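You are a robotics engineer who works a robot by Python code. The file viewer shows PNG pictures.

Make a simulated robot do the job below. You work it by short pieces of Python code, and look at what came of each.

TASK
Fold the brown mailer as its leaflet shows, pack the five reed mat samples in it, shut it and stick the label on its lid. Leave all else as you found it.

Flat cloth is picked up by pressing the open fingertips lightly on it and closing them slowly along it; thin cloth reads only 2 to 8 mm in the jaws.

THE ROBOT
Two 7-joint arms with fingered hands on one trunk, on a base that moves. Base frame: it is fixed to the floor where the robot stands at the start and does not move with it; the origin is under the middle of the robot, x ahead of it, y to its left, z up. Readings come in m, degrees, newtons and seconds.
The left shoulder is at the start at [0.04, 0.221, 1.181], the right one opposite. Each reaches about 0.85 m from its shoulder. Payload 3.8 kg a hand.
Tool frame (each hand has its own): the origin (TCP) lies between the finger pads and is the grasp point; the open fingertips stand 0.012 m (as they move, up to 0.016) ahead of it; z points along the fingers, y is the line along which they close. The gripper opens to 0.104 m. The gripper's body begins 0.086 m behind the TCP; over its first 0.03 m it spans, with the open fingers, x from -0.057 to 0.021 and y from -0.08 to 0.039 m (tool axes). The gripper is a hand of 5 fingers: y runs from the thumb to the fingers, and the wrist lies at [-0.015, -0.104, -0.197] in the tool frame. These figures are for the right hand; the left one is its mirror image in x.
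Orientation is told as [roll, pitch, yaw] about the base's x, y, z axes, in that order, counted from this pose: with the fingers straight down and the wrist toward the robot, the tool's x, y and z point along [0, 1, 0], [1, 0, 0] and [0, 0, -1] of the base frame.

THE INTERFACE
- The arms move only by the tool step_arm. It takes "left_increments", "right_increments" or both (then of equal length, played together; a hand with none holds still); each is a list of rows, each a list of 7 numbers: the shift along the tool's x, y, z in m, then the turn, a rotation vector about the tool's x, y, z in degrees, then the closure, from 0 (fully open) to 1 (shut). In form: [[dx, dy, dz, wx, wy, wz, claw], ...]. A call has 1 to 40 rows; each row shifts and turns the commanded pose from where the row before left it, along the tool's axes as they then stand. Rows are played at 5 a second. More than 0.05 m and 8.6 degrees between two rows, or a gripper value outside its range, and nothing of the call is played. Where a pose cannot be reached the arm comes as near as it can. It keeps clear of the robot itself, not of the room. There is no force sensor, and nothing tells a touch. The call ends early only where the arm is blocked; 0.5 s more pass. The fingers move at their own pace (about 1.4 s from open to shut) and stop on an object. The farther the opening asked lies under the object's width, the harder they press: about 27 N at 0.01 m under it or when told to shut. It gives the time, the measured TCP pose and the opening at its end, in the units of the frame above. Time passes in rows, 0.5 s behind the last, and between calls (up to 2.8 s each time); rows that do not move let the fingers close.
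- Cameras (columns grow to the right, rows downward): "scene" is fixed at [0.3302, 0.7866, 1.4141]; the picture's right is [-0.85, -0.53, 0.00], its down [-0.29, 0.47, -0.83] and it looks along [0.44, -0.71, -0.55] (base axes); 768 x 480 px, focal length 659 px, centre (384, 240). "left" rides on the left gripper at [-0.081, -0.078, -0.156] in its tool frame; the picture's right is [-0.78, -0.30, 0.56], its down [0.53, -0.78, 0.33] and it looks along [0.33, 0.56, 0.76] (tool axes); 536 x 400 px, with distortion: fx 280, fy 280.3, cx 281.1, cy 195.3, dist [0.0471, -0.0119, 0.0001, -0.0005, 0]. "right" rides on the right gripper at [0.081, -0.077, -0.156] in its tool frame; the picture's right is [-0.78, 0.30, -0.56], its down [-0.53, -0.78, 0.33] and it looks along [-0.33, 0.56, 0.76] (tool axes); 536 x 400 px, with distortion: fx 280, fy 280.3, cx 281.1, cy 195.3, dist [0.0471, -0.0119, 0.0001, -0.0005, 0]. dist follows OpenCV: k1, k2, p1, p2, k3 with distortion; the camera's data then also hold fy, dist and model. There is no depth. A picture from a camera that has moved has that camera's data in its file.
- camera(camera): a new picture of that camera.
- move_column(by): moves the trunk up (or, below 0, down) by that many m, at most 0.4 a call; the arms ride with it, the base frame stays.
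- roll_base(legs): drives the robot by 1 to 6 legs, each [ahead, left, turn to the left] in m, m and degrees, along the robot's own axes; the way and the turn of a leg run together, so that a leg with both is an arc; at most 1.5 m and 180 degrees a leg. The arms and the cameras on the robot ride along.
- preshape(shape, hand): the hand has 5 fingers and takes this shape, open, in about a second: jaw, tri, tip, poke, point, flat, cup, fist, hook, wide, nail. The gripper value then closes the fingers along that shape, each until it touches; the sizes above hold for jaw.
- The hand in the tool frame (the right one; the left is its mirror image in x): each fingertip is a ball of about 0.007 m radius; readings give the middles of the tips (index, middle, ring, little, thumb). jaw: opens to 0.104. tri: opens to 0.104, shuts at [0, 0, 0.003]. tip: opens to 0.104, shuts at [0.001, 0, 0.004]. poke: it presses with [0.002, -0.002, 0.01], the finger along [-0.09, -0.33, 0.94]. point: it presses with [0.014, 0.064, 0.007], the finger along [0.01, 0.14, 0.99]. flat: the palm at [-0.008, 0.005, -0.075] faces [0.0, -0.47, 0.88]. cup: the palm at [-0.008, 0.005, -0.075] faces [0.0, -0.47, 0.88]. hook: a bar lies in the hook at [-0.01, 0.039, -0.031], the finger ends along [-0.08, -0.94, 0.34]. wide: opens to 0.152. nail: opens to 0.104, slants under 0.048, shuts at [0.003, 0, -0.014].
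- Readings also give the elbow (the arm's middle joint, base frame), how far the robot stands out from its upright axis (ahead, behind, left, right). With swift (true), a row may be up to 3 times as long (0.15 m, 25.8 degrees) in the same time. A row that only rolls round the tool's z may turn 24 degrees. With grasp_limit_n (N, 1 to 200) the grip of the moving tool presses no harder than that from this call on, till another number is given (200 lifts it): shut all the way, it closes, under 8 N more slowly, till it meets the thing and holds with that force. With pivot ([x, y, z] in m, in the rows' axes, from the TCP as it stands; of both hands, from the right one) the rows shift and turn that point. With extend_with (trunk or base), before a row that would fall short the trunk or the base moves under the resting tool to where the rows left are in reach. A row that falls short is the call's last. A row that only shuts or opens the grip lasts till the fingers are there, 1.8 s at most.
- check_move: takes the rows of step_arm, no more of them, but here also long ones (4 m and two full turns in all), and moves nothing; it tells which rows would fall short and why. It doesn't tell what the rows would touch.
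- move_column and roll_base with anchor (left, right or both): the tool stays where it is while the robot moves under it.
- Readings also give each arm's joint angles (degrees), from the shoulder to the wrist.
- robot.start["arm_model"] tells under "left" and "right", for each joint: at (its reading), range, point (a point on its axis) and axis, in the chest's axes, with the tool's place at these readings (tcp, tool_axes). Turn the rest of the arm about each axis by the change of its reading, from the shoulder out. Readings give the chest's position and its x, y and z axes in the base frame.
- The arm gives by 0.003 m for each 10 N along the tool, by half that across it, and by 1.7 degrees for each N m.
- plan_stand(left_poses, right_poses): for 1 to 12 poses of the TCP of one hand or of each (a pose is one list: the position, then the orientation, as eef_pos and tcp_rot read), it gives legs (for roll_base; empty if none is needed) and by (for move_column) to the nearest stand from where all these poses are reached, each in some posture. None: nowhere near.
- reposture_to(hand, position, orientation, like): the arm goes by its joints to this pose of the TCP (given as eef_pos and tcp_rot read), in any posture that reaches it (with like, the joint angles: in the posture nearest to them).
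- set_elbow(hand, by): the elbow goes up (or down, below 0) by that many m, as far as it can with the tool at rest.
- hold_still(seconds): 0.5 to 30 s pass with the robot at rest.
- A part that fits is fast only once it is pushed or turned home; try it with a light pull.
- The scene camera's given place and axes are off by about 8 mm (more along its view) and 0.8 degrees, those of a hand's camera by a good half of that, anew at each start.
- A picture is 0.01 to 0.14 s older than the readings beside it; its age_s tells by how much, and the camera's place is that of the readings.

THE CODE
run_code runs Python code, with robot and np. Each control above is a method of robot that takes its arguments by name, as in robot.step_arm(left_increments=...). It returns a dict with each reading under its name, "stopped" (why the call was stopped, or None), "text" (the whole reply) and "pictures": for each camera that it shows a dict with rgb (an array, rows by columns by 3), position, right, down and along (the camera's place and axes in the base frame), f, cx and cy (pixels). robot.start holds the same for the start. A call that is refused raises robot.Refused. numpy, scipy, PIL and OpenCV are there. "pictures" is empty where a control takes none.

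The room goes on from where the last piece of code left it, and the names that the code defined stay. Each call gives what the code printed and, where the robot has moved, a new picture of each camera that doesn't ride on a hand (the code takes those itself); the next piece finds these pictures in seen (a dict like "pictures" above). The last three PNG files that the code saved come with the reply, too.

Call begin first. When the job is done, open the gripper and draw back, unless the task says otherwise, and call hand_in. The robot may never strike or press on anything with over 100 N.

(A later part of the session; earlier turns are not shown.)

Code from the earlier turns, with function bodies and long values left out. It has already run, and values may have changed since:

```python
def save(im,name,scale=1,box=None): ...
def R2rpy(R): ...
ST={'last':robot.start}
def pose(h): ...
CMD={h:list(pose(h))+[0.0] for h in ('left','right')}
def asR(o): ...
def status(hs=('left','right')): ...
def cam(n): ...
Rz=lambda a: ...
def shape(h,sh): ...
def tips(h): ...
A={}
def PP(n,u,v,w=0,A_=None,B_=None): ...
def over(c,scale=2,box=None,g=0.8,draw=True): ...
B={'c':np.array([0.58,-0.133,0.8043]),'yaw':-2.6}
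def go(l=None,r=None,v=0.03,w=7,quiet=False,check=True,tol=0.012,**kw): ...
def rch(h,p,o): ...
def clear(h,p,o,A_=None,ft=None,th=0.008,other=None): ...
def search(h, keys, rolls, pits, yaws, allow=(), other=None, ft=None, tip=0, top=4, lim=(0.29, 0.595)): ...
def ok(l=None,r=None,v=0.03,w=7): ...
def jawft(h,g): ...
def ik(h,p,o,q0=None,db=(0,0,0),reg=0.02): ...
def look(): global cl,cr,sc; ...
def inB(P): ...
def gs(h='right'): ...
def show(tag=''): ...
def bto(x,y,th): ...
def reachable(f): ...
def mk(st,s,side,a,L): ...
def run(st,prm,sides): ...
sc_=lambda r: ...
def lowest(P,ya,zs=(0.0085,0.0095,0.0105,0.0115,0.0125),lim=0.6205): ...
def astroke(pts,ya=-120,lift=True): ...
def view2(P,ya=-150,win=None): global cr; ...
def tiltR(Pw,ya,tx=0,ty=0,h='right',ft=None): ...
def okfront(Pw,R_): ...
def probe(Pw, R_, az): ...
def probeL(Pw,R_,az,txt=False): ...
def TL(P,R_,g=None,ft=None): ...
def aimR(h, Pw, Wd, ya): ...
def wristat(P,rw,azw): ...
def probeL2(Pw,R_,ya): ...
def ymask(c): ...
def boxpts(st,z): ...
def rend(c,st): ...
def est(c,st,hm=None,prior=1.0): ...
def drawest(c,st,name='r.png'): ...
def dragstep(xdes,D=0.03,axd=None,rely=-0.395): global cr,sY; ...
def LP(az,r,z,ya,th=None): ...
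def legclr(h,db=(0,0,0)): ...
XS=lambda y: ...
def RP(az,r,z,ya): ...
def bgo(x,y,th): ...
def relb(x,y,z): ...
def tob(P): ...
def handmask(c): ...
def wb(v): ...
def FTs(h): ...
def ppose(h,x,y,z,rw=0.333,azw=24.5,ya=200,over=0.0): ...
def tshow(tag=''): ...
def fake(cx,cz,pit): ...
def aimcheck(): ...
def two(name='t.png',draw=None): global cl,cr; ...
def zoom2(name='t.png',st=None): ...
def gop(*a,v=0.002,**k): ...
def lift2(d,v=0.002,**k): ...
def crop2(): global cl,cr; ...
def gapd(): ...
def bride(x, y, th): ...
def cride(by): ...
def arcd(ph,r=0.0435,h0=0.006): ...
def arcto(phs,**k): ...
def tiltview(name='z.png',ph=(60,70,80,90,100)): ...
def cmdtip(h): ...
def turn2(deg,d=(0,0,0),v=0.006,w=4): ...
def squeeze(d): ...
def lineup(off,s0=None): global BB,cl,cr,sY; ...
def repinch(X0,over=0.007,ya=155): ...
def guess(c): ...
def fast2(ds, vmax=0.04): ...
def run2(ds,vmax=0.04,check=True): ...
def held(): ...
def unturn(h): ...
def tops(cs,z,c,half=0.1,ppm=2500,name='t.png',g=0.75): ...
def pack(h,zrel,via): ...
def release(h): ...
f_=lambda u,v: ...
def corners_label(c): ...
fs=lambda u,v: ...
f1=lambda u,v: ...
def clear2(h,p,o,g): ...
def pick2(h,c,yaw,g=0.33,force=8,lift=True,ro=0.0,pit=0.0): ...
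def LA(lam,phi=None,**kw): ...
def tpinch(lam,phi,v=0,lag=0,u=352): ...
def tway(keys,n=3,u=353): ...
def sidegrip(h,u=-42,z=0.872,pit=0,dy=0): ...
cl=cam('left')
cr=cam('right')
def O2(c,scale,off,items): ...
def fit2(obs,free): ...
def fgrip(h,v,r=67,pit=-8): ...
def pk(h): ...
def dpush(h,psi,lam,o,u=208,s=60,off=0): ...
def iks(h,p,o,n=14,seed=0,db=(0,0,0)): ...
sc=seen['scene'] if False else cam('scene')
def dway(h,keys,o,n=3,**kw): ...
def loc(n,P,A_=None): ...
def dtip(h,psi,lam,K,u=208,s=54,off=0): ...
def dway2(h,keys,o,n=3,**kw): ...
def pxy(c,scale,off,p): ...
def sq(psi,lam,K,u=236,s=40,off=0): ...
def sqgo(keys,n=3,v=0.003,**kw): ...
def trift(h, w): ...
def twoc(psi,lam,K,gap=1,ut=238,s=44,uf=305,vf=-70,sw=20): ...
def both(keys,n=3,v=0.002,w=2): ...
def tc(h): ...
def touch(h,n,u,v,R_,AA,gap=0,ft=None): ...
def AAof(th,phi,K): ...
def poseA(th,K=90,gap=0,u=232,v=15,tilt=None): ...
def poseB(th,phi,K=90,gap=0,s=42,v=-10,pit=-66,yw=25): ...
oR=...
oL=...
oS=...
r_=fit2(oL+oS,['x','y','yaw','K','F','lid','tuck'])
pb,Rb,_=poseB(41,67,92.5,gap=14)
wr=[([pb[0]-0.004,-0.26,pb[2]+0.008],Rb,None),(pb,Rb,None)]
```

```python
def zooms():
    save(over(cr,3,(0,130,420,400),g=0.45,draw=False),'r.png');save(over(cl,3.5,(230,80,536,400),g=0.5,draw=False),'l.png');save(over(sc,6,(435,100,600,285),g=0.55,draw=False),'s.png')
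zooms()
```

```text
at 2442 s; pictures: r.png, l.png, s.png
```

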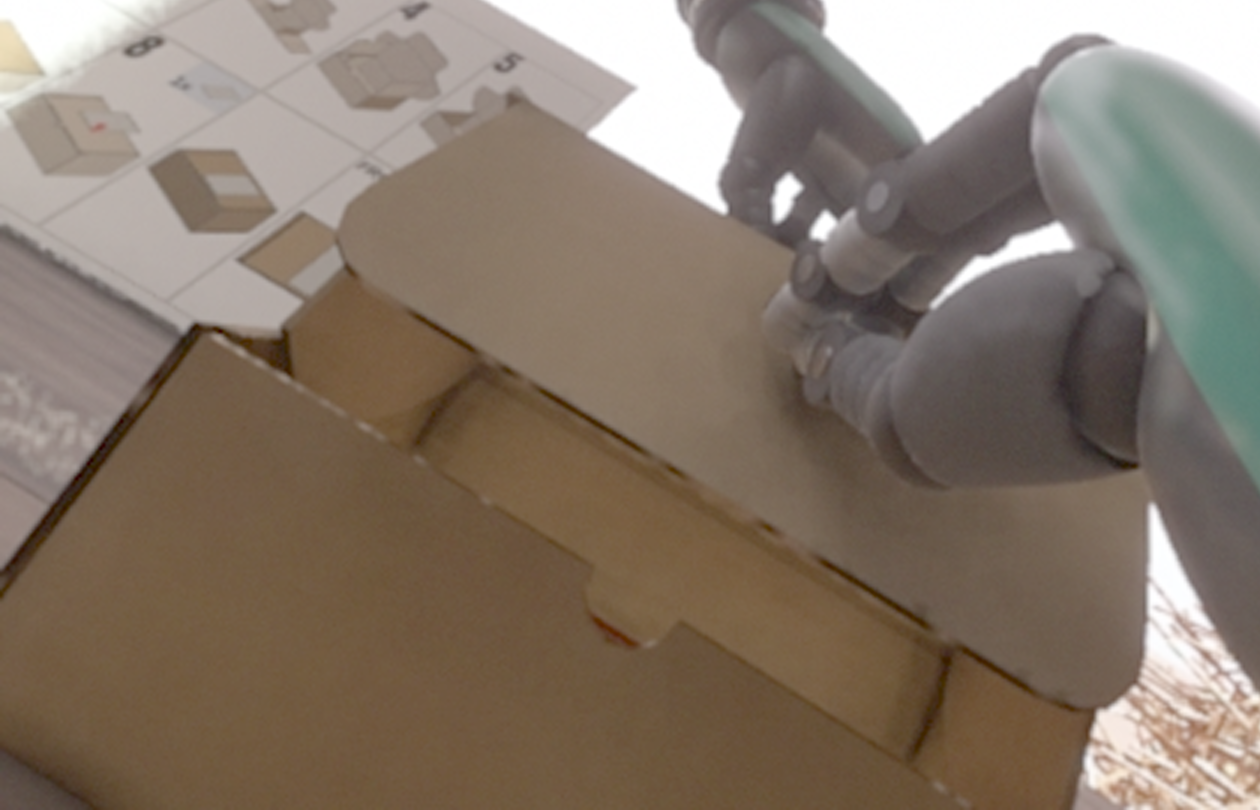

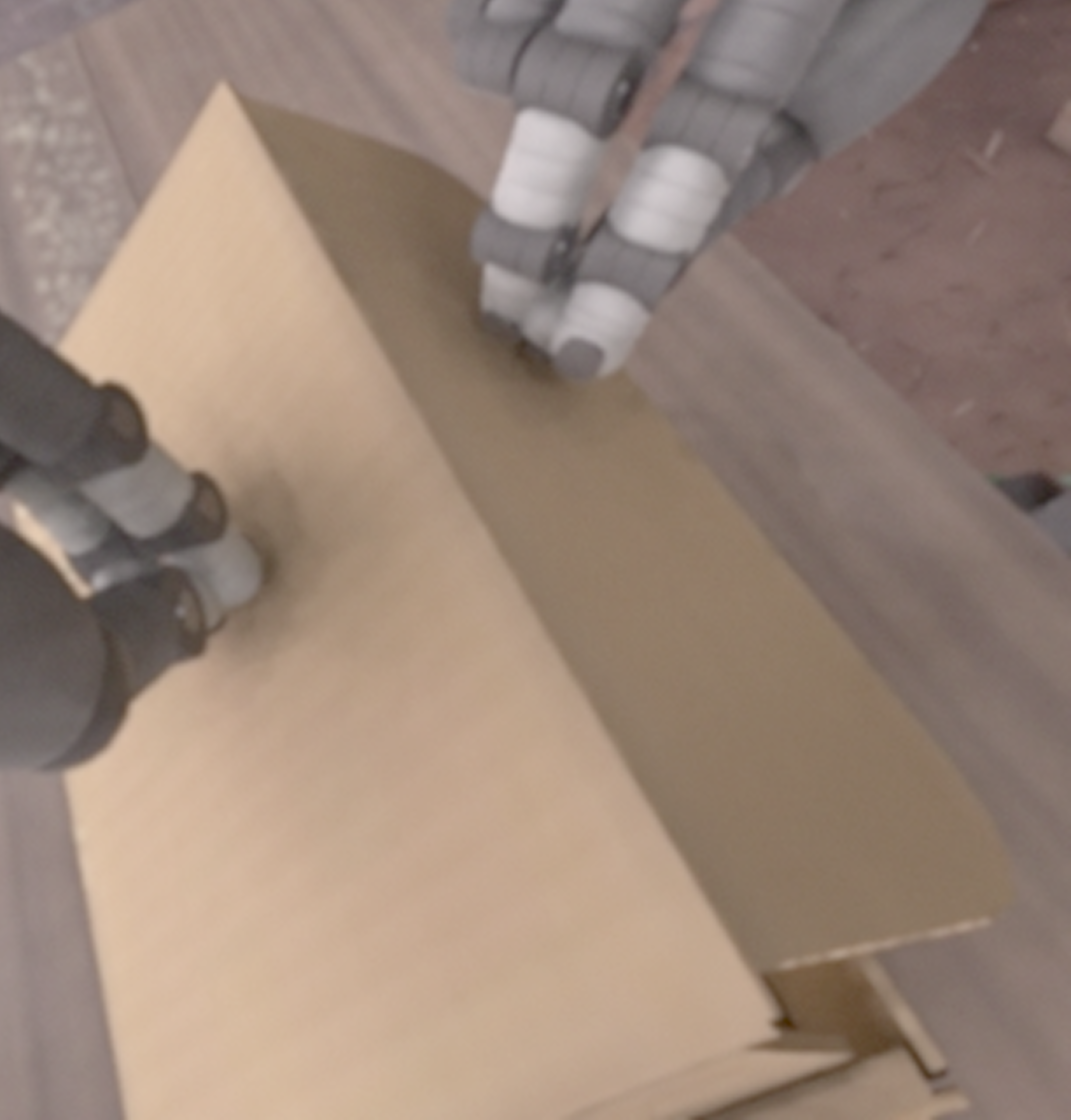

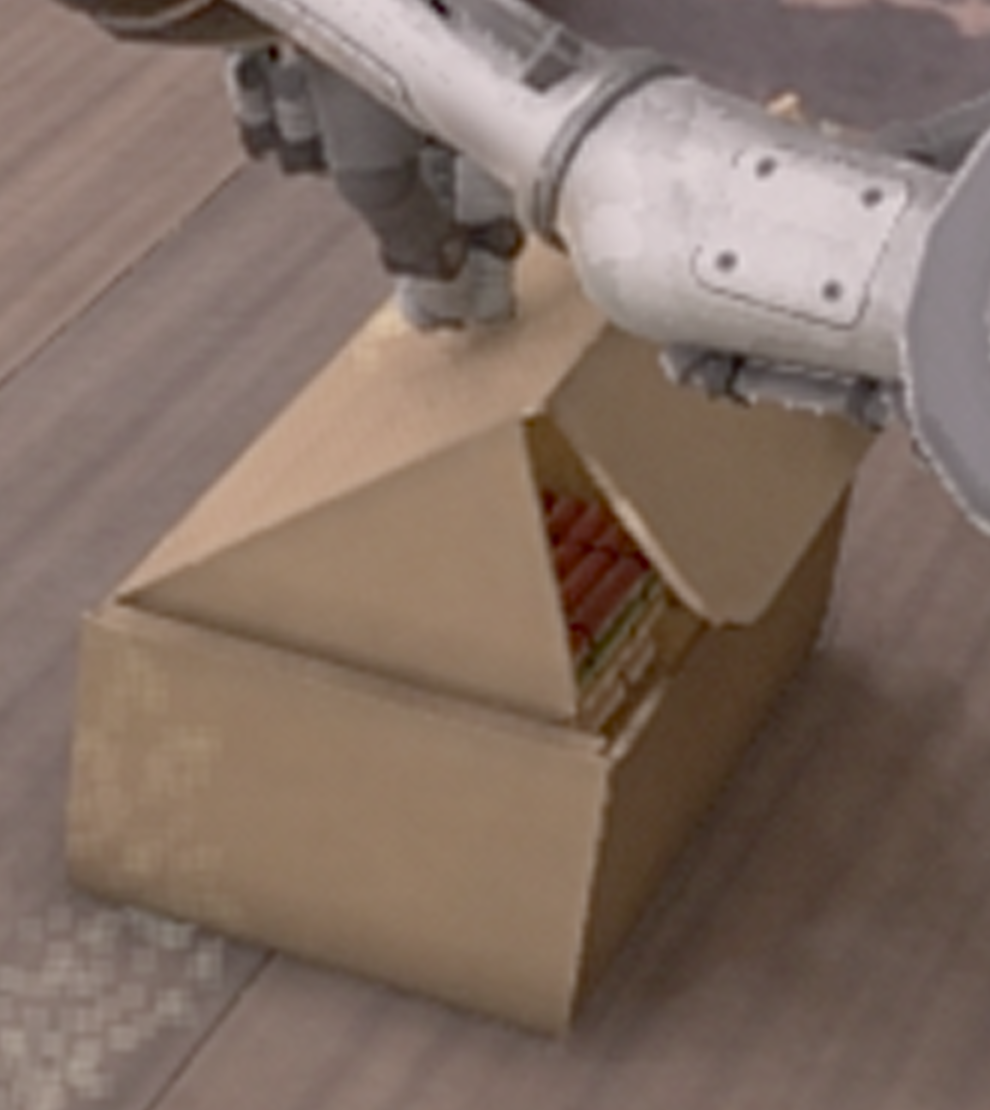

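```python
oR=O2(cr,3,(0,130),[('lid',288.5,105,-2,513,95),('tuck',359,-94,-1,1095,710),('tuck',359,94,-1,335,240),('F',-153,114,-1,208,333),('SL',-71,200,-2,195,325),('DL',255,179,-1,285,328)])
oL=O2(cl,3.5,(230,80),[('lid',288.5,-105,-2,225,80),('lid',288.5,105,-2,782,1037),('DL',255,179,-2,852,1058),('F',-153,114,-1,938,1072),('tuck',347,100,-2,990,920),('SL',-71,200,-2,965,1108)])
oS=O2(sc,6,(435,100),[('lid',288.5,-105,-2,790,93),('lid',288.5,105,-2,545,412),('DL',255,179,-2,573,718),('SL',71,117,-2,64,878),('SL',-71,117,-2,566,1038),('SL',-71,200,-2,603,762),('SL',71,200,-2,86,615),('F',-153,114,-1,612,757),('lid',153.5,105,-2,115,595),('tuck',359,94,-2,725,622)])
def report():
    th=180-A['K']-A['lid'];print('theta %.1f'%th,'tip',inB(PP('tuck',364,0,-2.4)),'F',inB(PP('F',-153,30,0)),'r_tip %.1f D %.1f'%(1000*np.linalg.norm(PP('tuck',364,0,-2.4)-PP('lid',153.5,0)),1000*np.linalg.norm(PP('F',-153,0,0)-PP('lid',153.5,0))))
    print(loc('lid',tips('left')[[0,1,4]]).tolist(),loc('tuck',tips('right')[[0,1,4]]).tolist());return th
r_=fit2(oL+oS,['x','y','yaw','K','F','lid','tuck']);report()
r_=fit2(oR+oL+oS,['x','y','yaw','K','F','lid','tuck']);th=report()
```

```text
{'x': 65.22, 'y': -13.82, 'yaw': 2.84, 'K': 92.34, 'F': 90.61, 'lid': 49.98, 'tuck': 87.93} lam 52.3 res [0.8 5.  3.7 1.4 0.6 2.  0.  2.  0.5 1.1 1.  0.2 2.  1.4 1.3 2.1]
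theta 37.7 tip [-90.4  -0.  109.4] F [-69.1  30.   83. ] r_tip 159.1 D 135.7
[[239.8, 12.0, -9.5], [223.6, 12.9, -15.4], [231.9, 14.2, -13.5]] [[328.5, 1.5, -15.5], [326.0, -16.5, -11.3], [329.0, -9.0, -16.3]]
{'x': 65.23, 'y': -13.89, 'yaw': 2.66, 'K': 92.69, 'F': 90.19, 'lid': 49.34, 'tuck': 87.82} lam 52.0 res [2.5 2.3 2.8 3.6 4.8 2.8 0.2 6.8 4.8 0.6 1.5 0.4 0.5 2.5 0.9 1.  1.3 0.3 2.  1.3 1.2 1.7]
theta 38.0 tip [-90.9  -0.  110.3] F [-69.7  30.   83. ] r_tip 159.2 D 135.8
[[239.6, 12.7, -9.3], [223.4, 13.7, -15.4], [231.6, 14.9, -13.3]] [[329.0, 1.9, -14.9], [326.4, -16.1, -10.6], [329.4, -8.6, -15.7]]
at 2442 s; pictures: none, as the robot has not moved
```

```python
K_=92.5
print(pose('right')[0],poseB(38,88,K_,s=40,v=-8)[0])
wp=[poseB(38,ph,K_,s=40,v=-8) for ph in (92,100,110)]
wp[-1]=(wp[-1][0]+[0.002,0,0],wp[-1][1],None)
go(r=wp,v=0.003);gs('right')
A.update(AAof(37,108,K_))
cl=cam('left');cr=cam('right');sc=cam('scene');zooms()
```

```text
[ 0.5743 -0.152   0.9497] [ 0.5763 -0.1504  0.9492]
right [ 0.5882 -0.1501  0.9373] [-0.3, -66.2, 28.1] w 0.0001 err [-0.0003 -0.0002 -0.    ] rot err 0.3 J [-25.3, -1.8, -14.4, 108.1, 137.8, -25.6, -145.5]
w 0.0001 tips [[7.5, 0.1, 3.0], [-9.5, -8.2, -3.5], [-1.5, 7.1, -1.8]] z [0.9362 0.9312 0.9445] t 2443.9
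at 2444 s; pictures: scene, r.png, l.png, s.png
```

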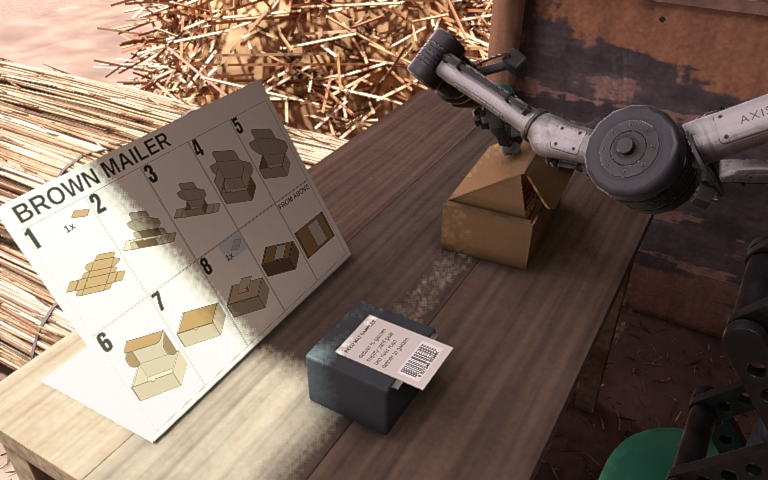

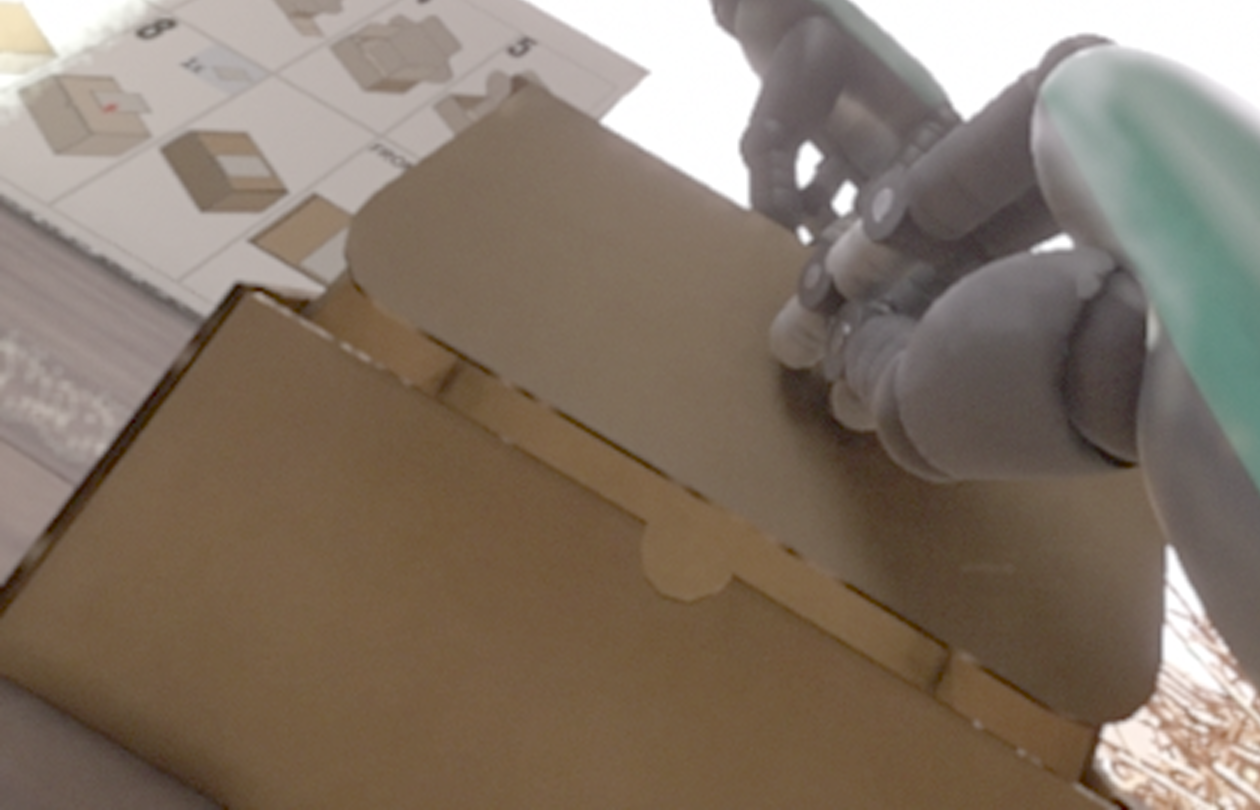

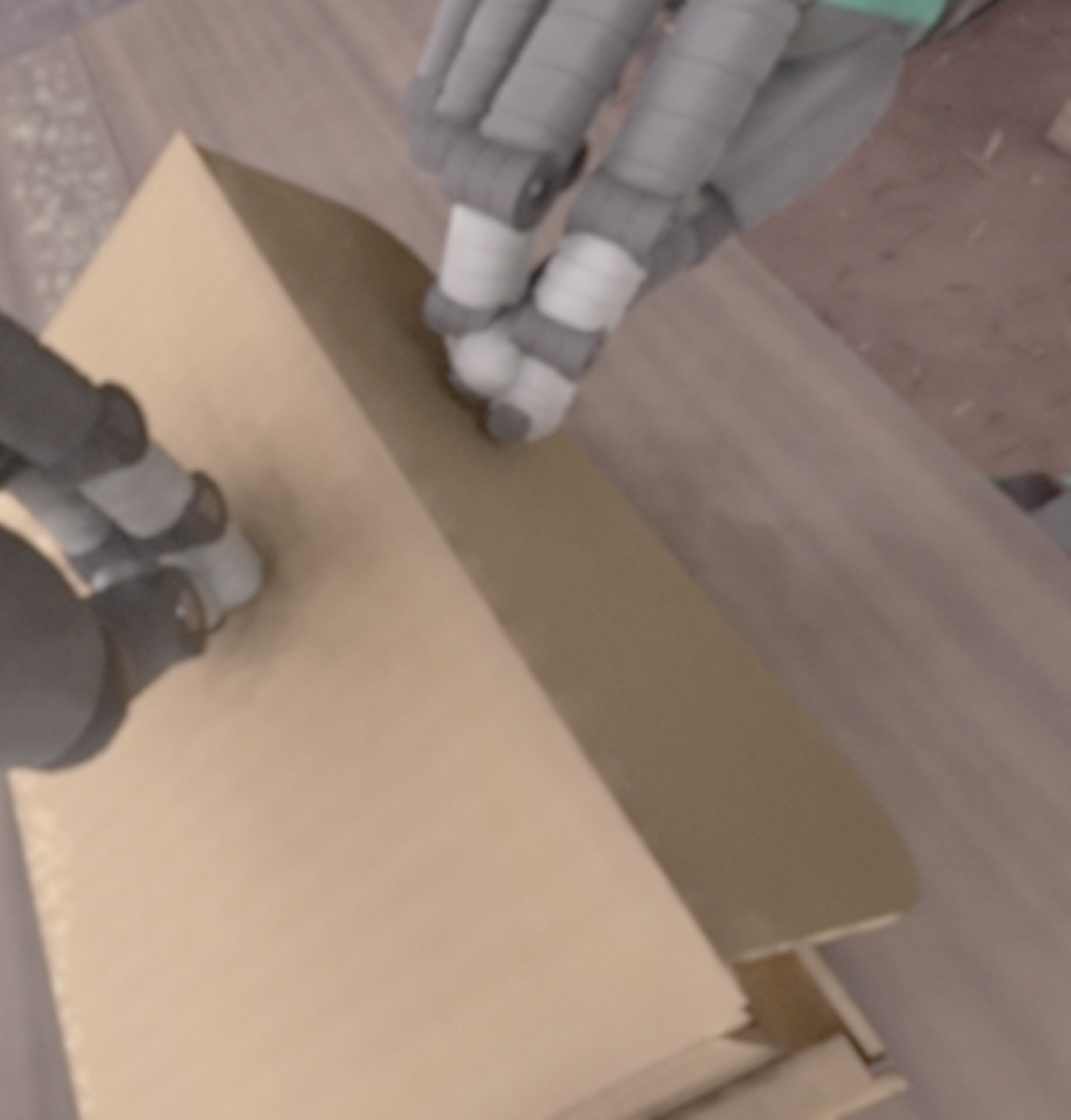

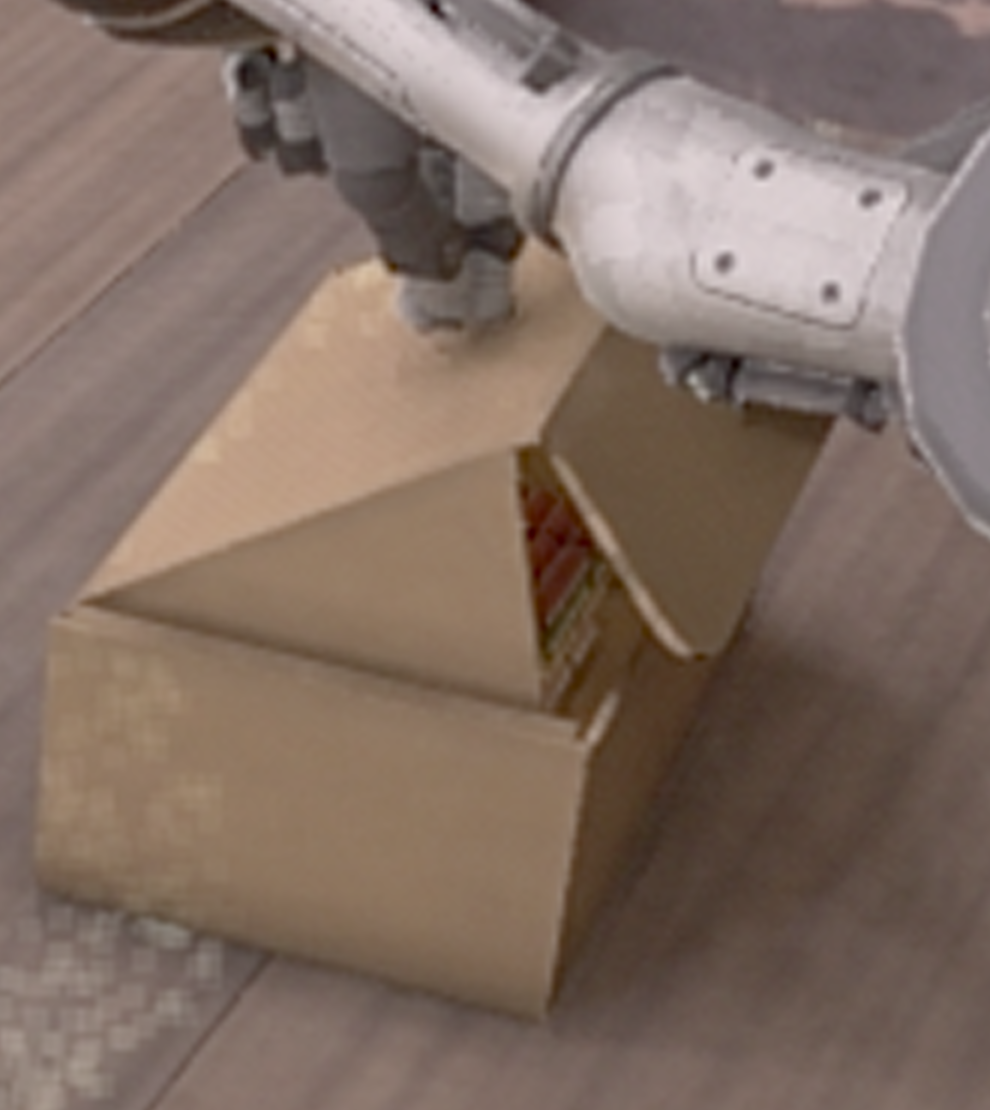

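```python
p,R_=CMD['right'][:2]
go(r=[(p+[-0.02,-0.003,0.015],None,None)],v=0.004,quiet=True)
go(r=[(p+[-0.04,-0.01,0.045],None,None),([0.55,-0.30,1.0],None,None)],v=0.015,quiet=True)
go(l=[(CMD['left'][0]+[0.012,0,0.025],None,None)],v=0.005,quiet=True)
go(l=[([0.68,0.0,1.0],None,None),([0.66,0.07,0.98],[-60,0,-5],None)],v=0.02,w=6,quiet=True)
shape('left','poke')
go(r=[([0.60,-0.34,1.0],[30,-20,15],None),([0.645,-0.335,0.96],[60,0,5],None)],w=6)
go(l=[([0.66,0.06,0.955],None,None)])
print(ST['last']['left_elbow'],ST['last']['right_elbow'])
B['c'][:2]=[0.663,-0.136];B['yaw']=6;A.update(AAof(40,72,92))
look()
```

```text
right [ 0.6465 -0.3362  0.9597] [60.0, -0.3, 5.2] w 0.0001 err [ 0.0015 -0.0012 -0.0003] rot err 0.4 J [4.2, 45.9, -9.3, 96.9, 102.9, -47.7, 4.2]
left [0.6599 0.0595 0.9545] [-59.7, -0.1, -5.1] w 0.0 err [-0.0001 -0.0005 -0.0005] rot err 0.3 J [6.5, 36.6, -3.5, 93.0, 94.0, -55.9, 4.4]
[0.2397, 0.2538, 1.036] [0.2337, -0.5688, 1.0645]
at 2462 s; pictures: scene, l.png, r.png, s.png
```

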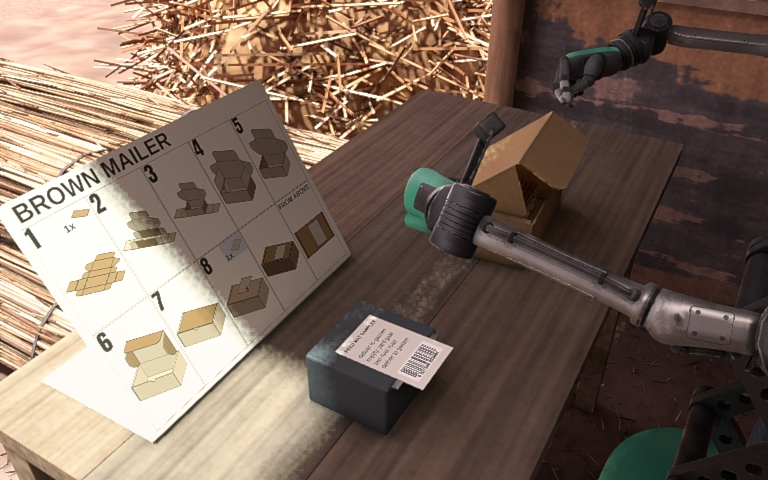

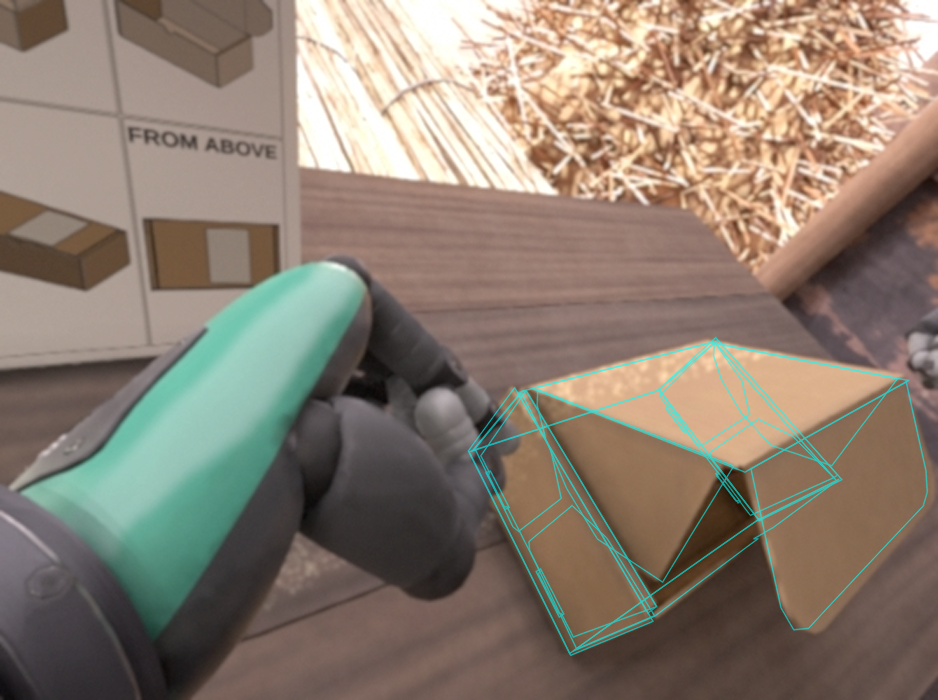

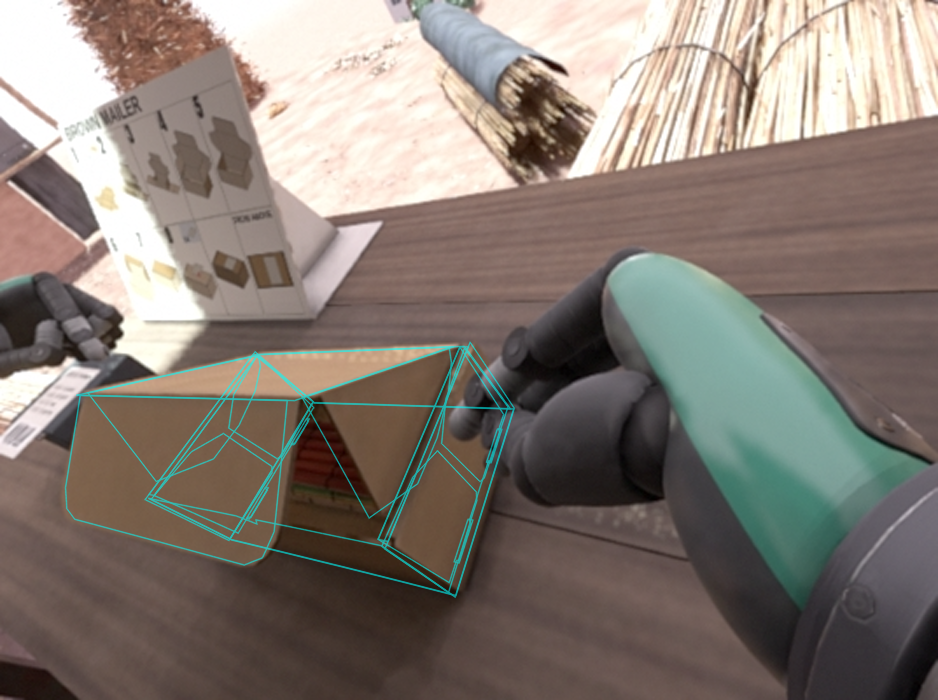

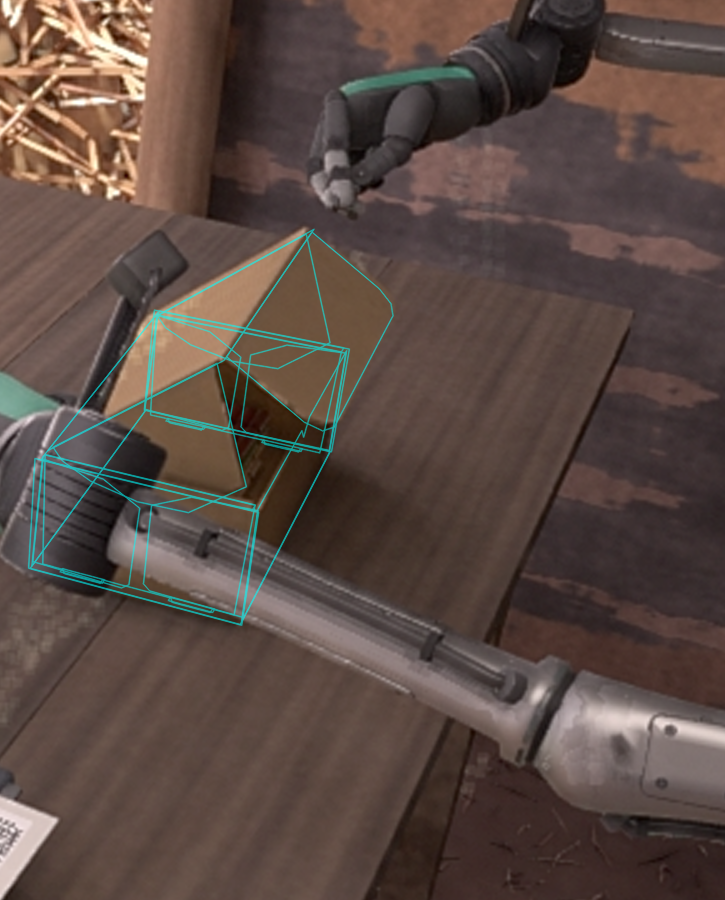

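```python
def stopP(v=-90,z=62,gap=0): return PP('K',70+z,v,-9.4-gap)
out=search('right',[(stopP(),{})],[40,50,60,70,80],[0,10],[0,10,20,30,40],allow=[('index3','K')],ft=pk('right'),top=10,lim=(0.29,0.60))
def apex(h,th,phi,K,v=-45,s=42,a=85,gt=0,gf=0):
    AA=AAof(th,phi,K)
    Pt=PP('tuck',288.5+s,v,-9.9-gt,AA);Pf=PP('lid',153.5+a,v,-9.4-gf,AA)
    y=(Pf-Pt);d=np.linalg.norm(y);y/=d
    x=Rz(B['yaw'])@np.array([0,1.,0]);z=np.cross(x,y);R_=np.stack([x,y,z],1);w=d-0.015
    return Pt-R_@trift(h,w)[4],R_,w,AA
q=np.array([17,13,-57,109,-19,-81,59.])
for th,phi in [(40,72),(38,90),(37,109),(26,107)]:
    p,R_,w,AA=apex('left',th,phi,92);q,e,m=ik('left',p,R_,q)
    print(th,phi,p.round(3),np.round(R2rpy(R_)),round(w,4),q.round(0),round(m),rch('left',p,R_),clear('left',p,R_,AA,ft=trift('left',w),th=0.02))
```

```text
(0, 'thumb2/lid', [50, 10, 20], 0.595, 0.595)
(-1, 'thumb2/DR', [50, 0, 20], 0.585, 0.585)
(-1, 'thumb3/TR', [60, 10, 10], 0.581, 0.581)
(-2, 'thumb2/lid', [40, 0, 30], 0.592, 0.592)
(-2, 'thumb2/lid', [40, 10, 20], 0.579, 0.579)
(-4, 'thumb2/lid', [40, 10, 10], 0.554, 0.554)
(-4, 'thumb2/lid', [50, 10, 10], 0.566, 0.566)
(-4, 'thumb2/DR', [60, 10, 0], 0.552, 0.552)
(-5, 'thumb2/lid', [40, 10, 0], 0.53, 0.53)
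(-5, 'thumb2/DR', [50, 0, 10], 0.556, 0.556)
40 72 [ 0.634 -0.184  0.958] [0. 7. 6.] 0.0709 [ 55.  13. -68.  97.  25. -97.  73.] 18 0.455 middle3/lid:-1 index3/lid:-1 thumb3/tuck:0 ring2/lid:11 ring3/lid:11 ring2/tuck:12 ring3/tuck:12
38 90 [ 0.635 -0.184  0.949] [-0. -3.  6.] 0.0639 [ 75.  17. -94. 102.  32. -87.  95.] 28 0.438 index3/lid:-1 middle3/lid:-1 thumb3/tuck:0 ring2/lid:5 ring3/lid:5 ring2/tuck:7 ring3/tuck:7
37 109 [ 0.639 -0.184  0.942] [  0. -12.   6.] 0.0545 [ 48.  15. -74. 104.   0. -93.  79.] 22 0.43 index3/lid:-1 middle3/lid:-1 thumb3/tuck:0 ring2/lid:0 ring3/lid:0 ring2/tuck:3 ring3/tuck:3
26 107 [ 0.629 -0.185  0.923] [ -0. -22.   6.] 0.0556 [ 30.  12. -67. 104. -26. -87.  73.] 28 0.427 index3/lid:-1 middle3/lid:-1 thumb3/tuck:0 ring2/lid:1 ring3/lid:1 ring2/tuck:3 ring3/tuck:3
at 2462 s; pictures: none, as the robot has not moved
```

```python
go(r=[([0.66,-0.37,0.96],None,None)],l=[([0.64,0.08,0.97],None,None)],quiet=True)
shape('right','hook');HK=np.array(ST['last']['right_fingertips']);print(HK)
shape('left','jaw');print(ST['last']['left_fingertips'])
for v,z in [(-85,65),(-75,65)]:
    print(v);out=search('right',[(stopP(v,z),{})],[50,60,70],[-10,0,10],[-5,5,15,25],allow=[('index3','K'),('middle3','K'),('ring3','K')],ft=HK,top=5,lim=(0.29,0.60))
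cr=cam('right');sc=cam('scene');save(over(cr,1.75),'r.png')
```

```text
[[ 0.0074  0.0368 -0.0141]
 [-0.0099  0.0387 -0.0099]
 [-0.028   0.0324 -0.0171]
 [-0.048   0.0259 -0.0276]
 [ 0.05    0.0492 -0.0433]]
[[-0.004, 0.0545, 0.0041], [0.0116, 0.0507, 0.0051], [0.0276, 0.0538, 0.0008], [0.0428, 0.0501, -0.0148], [-0.001, -0.0562, 0.0035]]
-85
(8, 'thumb2/lid', [50, -10, 25], 0.58, 0.58)
(5, 'ring3/SR', [50, 0, 25], 0.577, 0.577)
(4, 'thumb2/lid', [50, -10, 15], 0.551, 0.551)
(4, 'little3/SR', [60, 0, 25], 0.599, 0.599)
(3, 'little3/SR', [60, -10, 15], 0.576, 0.576)
-75
(4, 'little3/SR', [50, 0, 25], 0.575, 0.575)
(3, 'thumb2/lid', [50, -10, 25], 0.578, 0.578)
(1, 'thumb2/lid', [60, -10, 15], 0.574, 0.574)
(1, 'little3/K', [60, 0, 25], 0.597, 0.597)
(1, 'little3/K', [70, -10, 15], 0.599, 0.599)
at 2465 s; pictures: scene, r.png
```

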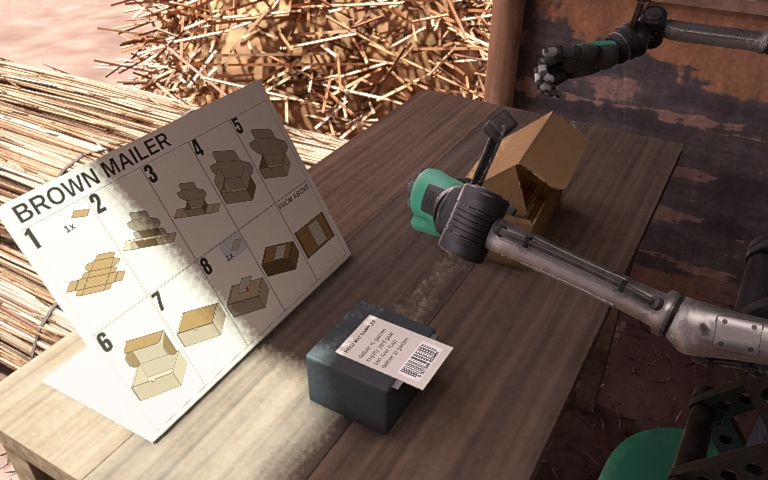

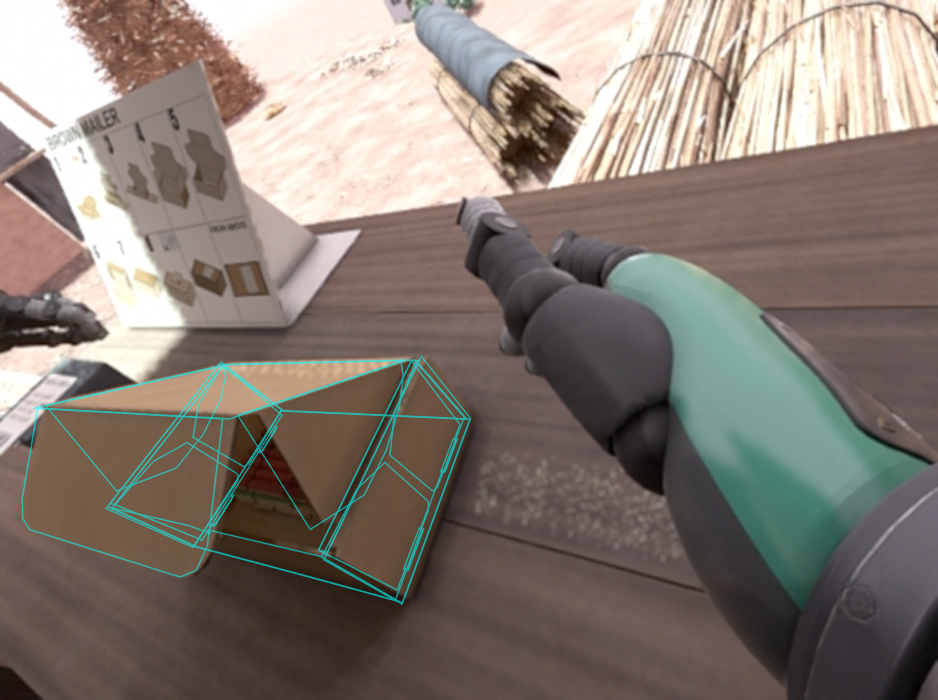

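```python
oH=[52,-6,22]
def hookP(gap): return stopP(-82,66,gap)-asR(oH)@HK[0]
for g in (12,0): print(hookP(g).round(3),clear('right',hookP(g),oH,ft=HK,th=0.012))
wp=[(hookP(12)+[0,-0.07,0.04],oH,None),(hookP(12),oH,None)]
print(ok(r=wp));go(r=wp,v=0.015)
go(r=[(hookP(-3),oH,None)],v=0.003)
def apex(h,th,phi,K,v=-48,s=46,a=80,gt=0,gf=0):
    AA=AAof(th,phi,K)
    Pt=PP('tuck',288.5+s,v,-9.9-gt,AA);Pf=PP('lid',153.5+a,v,-9.4-gf,AA)
    y=(Pf-Pt);d=np.linalg.norm(y);y/=d
    x=Rz(B['yaw'])@np.array([0,1.,0]);z=np.cross(x,y);R_=np.stack([x,y,z],1);w=d-0.015
    ft=jawft(h,1-w/0.104)
    return Pt-R_@ft[4],R_,w,AA,ft
for th,phi in [(40,72),(38,90),(37,109),(28,107)]:
    p,R_,w,AA,ft=apex('left',th,phi,92)
    print(th,phi,p.round(3),np.round(R2rpy(R_)),round(w,4),clear('left',p,R_,AA,ft=ft,th=0.02,other=pose('right')))
p,R_,w,AA,ft=apex('left',40,72,92,gt=5,gf=5)
wp=[([0.60,0.04,1.04],[-20,0,0],1-w/0.104),(p+[-0.01,0.03,0.075],R_,None),(p+[0,0,0.05],R_,None)]
print(ok(l=wp));go(l=wp,v=0.02,grasp_limit_n=200)
print(ST['last']['left_elbow'],ST['last']['right_elbow'])
look()
```

```text
[ 0.725 -0.215  0.853] 
[ 0.713 -0.217  0.852] index3/K:0 ring3/K:4 middle3/K:5 little3/SR:7 ring3/eKR:8 ring3/SR:9 thumb2/lid:9
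True
right [ 0.7266 -0.2151  0.8529] [52.2, -5.9, 22.1] w 0.0399 err [0.0014 0.0002 0.0001] rot err 0.3 J [34.0, 18.0, -25.0, 51.7, 95.9, -57.0, -28.2]
right [ 0.7103 -0.2169  0.8522] [52.2, -5.9, 22.1] w 0.0399 err [ 0. -0. -0.] rot err 0.3 J [30.1, 20.0, -24.8, 58.0, 95.5, -56.1, -25.9]
40 72 [ 0.635 -0.187  0.955] [0. 8. 6.] 0.0782 middle3/lid:-1 index3/lid:-1 thumb3/tuck:0 ring3/lid:2 little3/lid:16 thumb2/tuck:18 middle2/lid:18
38 90 [ 0.636 -0.187  0.945] [ 0. -2.  6.] 0.0703 middle3/lid:-1 index3/lid:-1 thumb3/tuck:0 ring3/lid:2 little3/lid:14 thumb2/tuck:16 index2/lid:18
37 109 [ 0.64  -0.187  0.938] [ -0. -12.   6.] 0.0598 middle3/lid:-1 index3/lid:-1 thumb3/tuck:0 ring3/lid:2 little3/lid:12 thumb2/tuck:15 index2/lid:18
28 107 [ 0.633 -0.187  0.923] [ -0. -20.   6.] 0.061 middle3/lid:-1 index3/lid:-1 thumb3/tuck:0 ring3/lid:2 little3/lid:12 thumb3/F:13 thumb2/tuck:15
True
left [ 0.6343 -0.1882  1.0083] [0.1, 7.4, 6.1] w 0.0858 err [-0.0006 -0.001  -0.0003] rot err 0.2 J [59.8, 11.9, -65.6, 99.1, 29.7, -102.2, 72.6]
[0.4502, 0.116, 1.1232] [0.3489, -0.4502, 1.0351]
at 2475 s; pictures: scene, l.png, r.png, s.png
```

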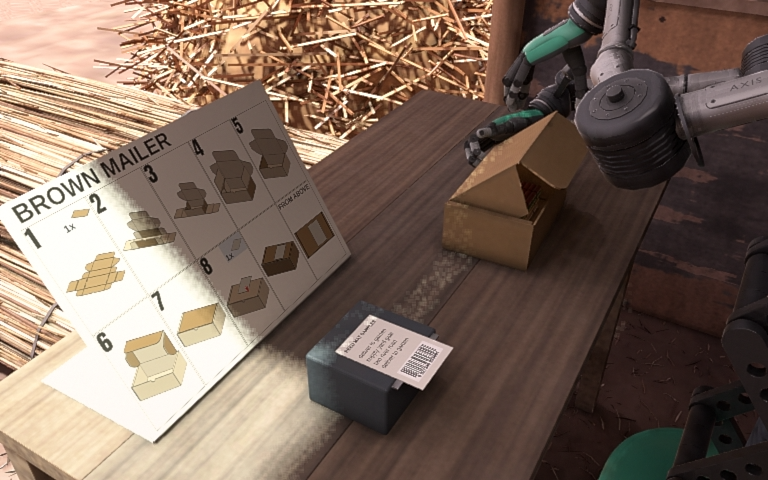

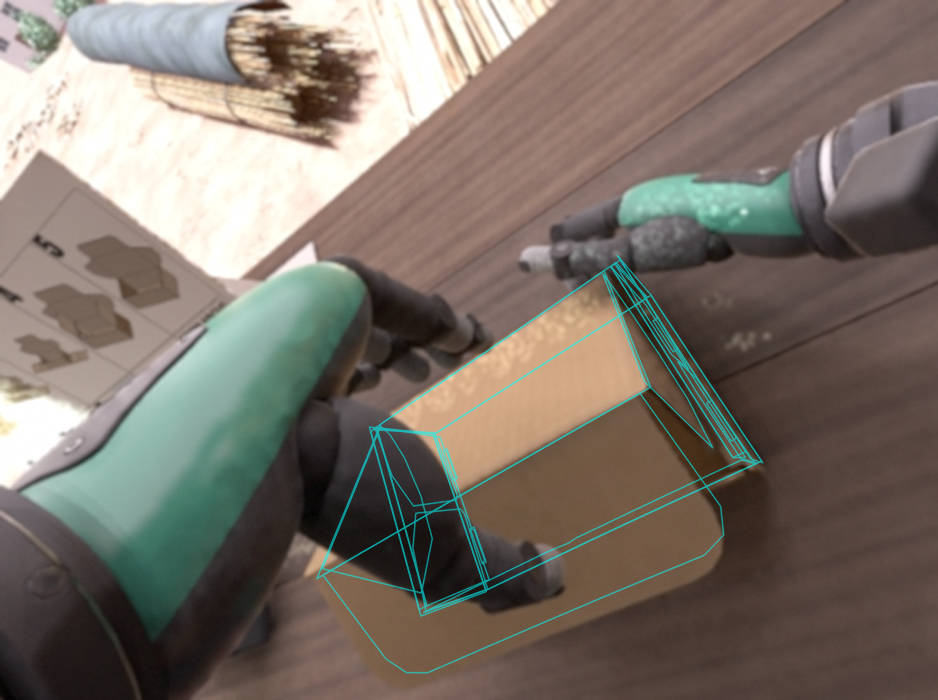

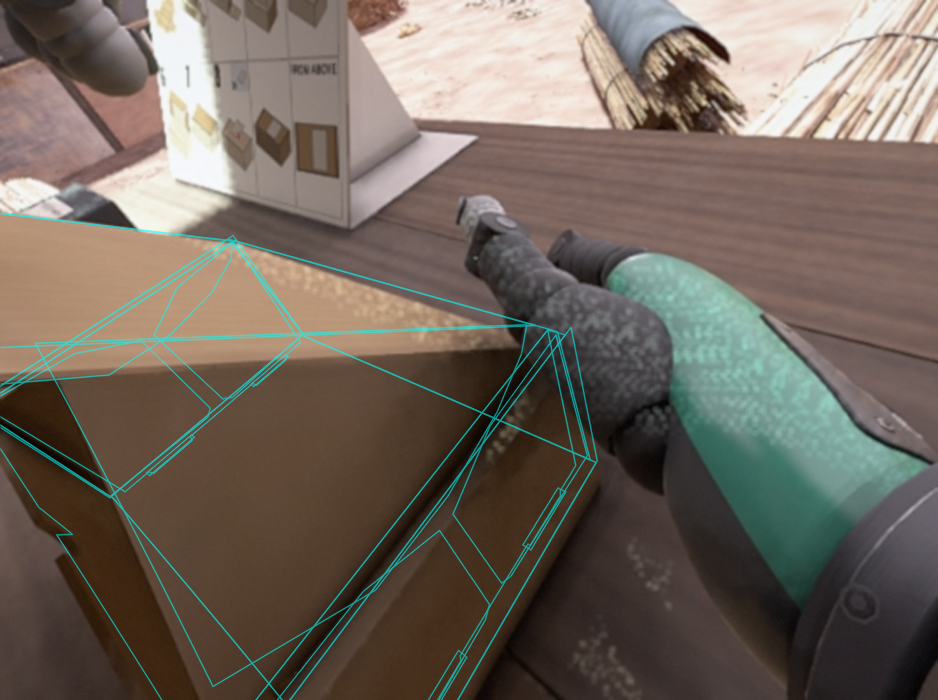

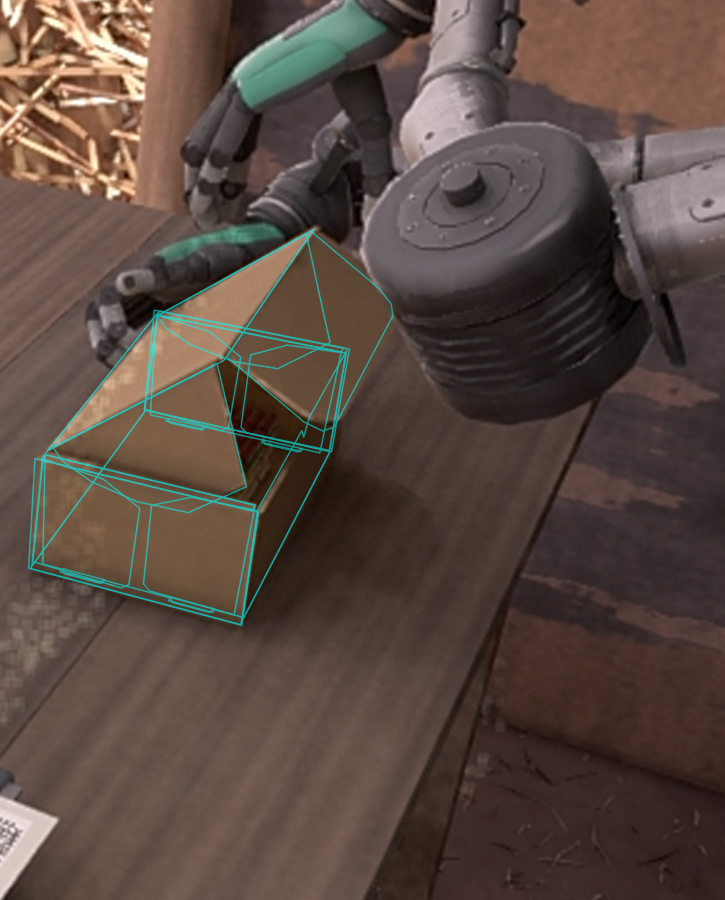

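```python
save(over(cl,4,(160,130,460,400),g=0.5,draw=False),'l.png');save(over(sc,6,(435,100,600,285),g=0.55,draw=False),'s.png')
```

```text
at 2475 s; pictures: l.png, s.png
```

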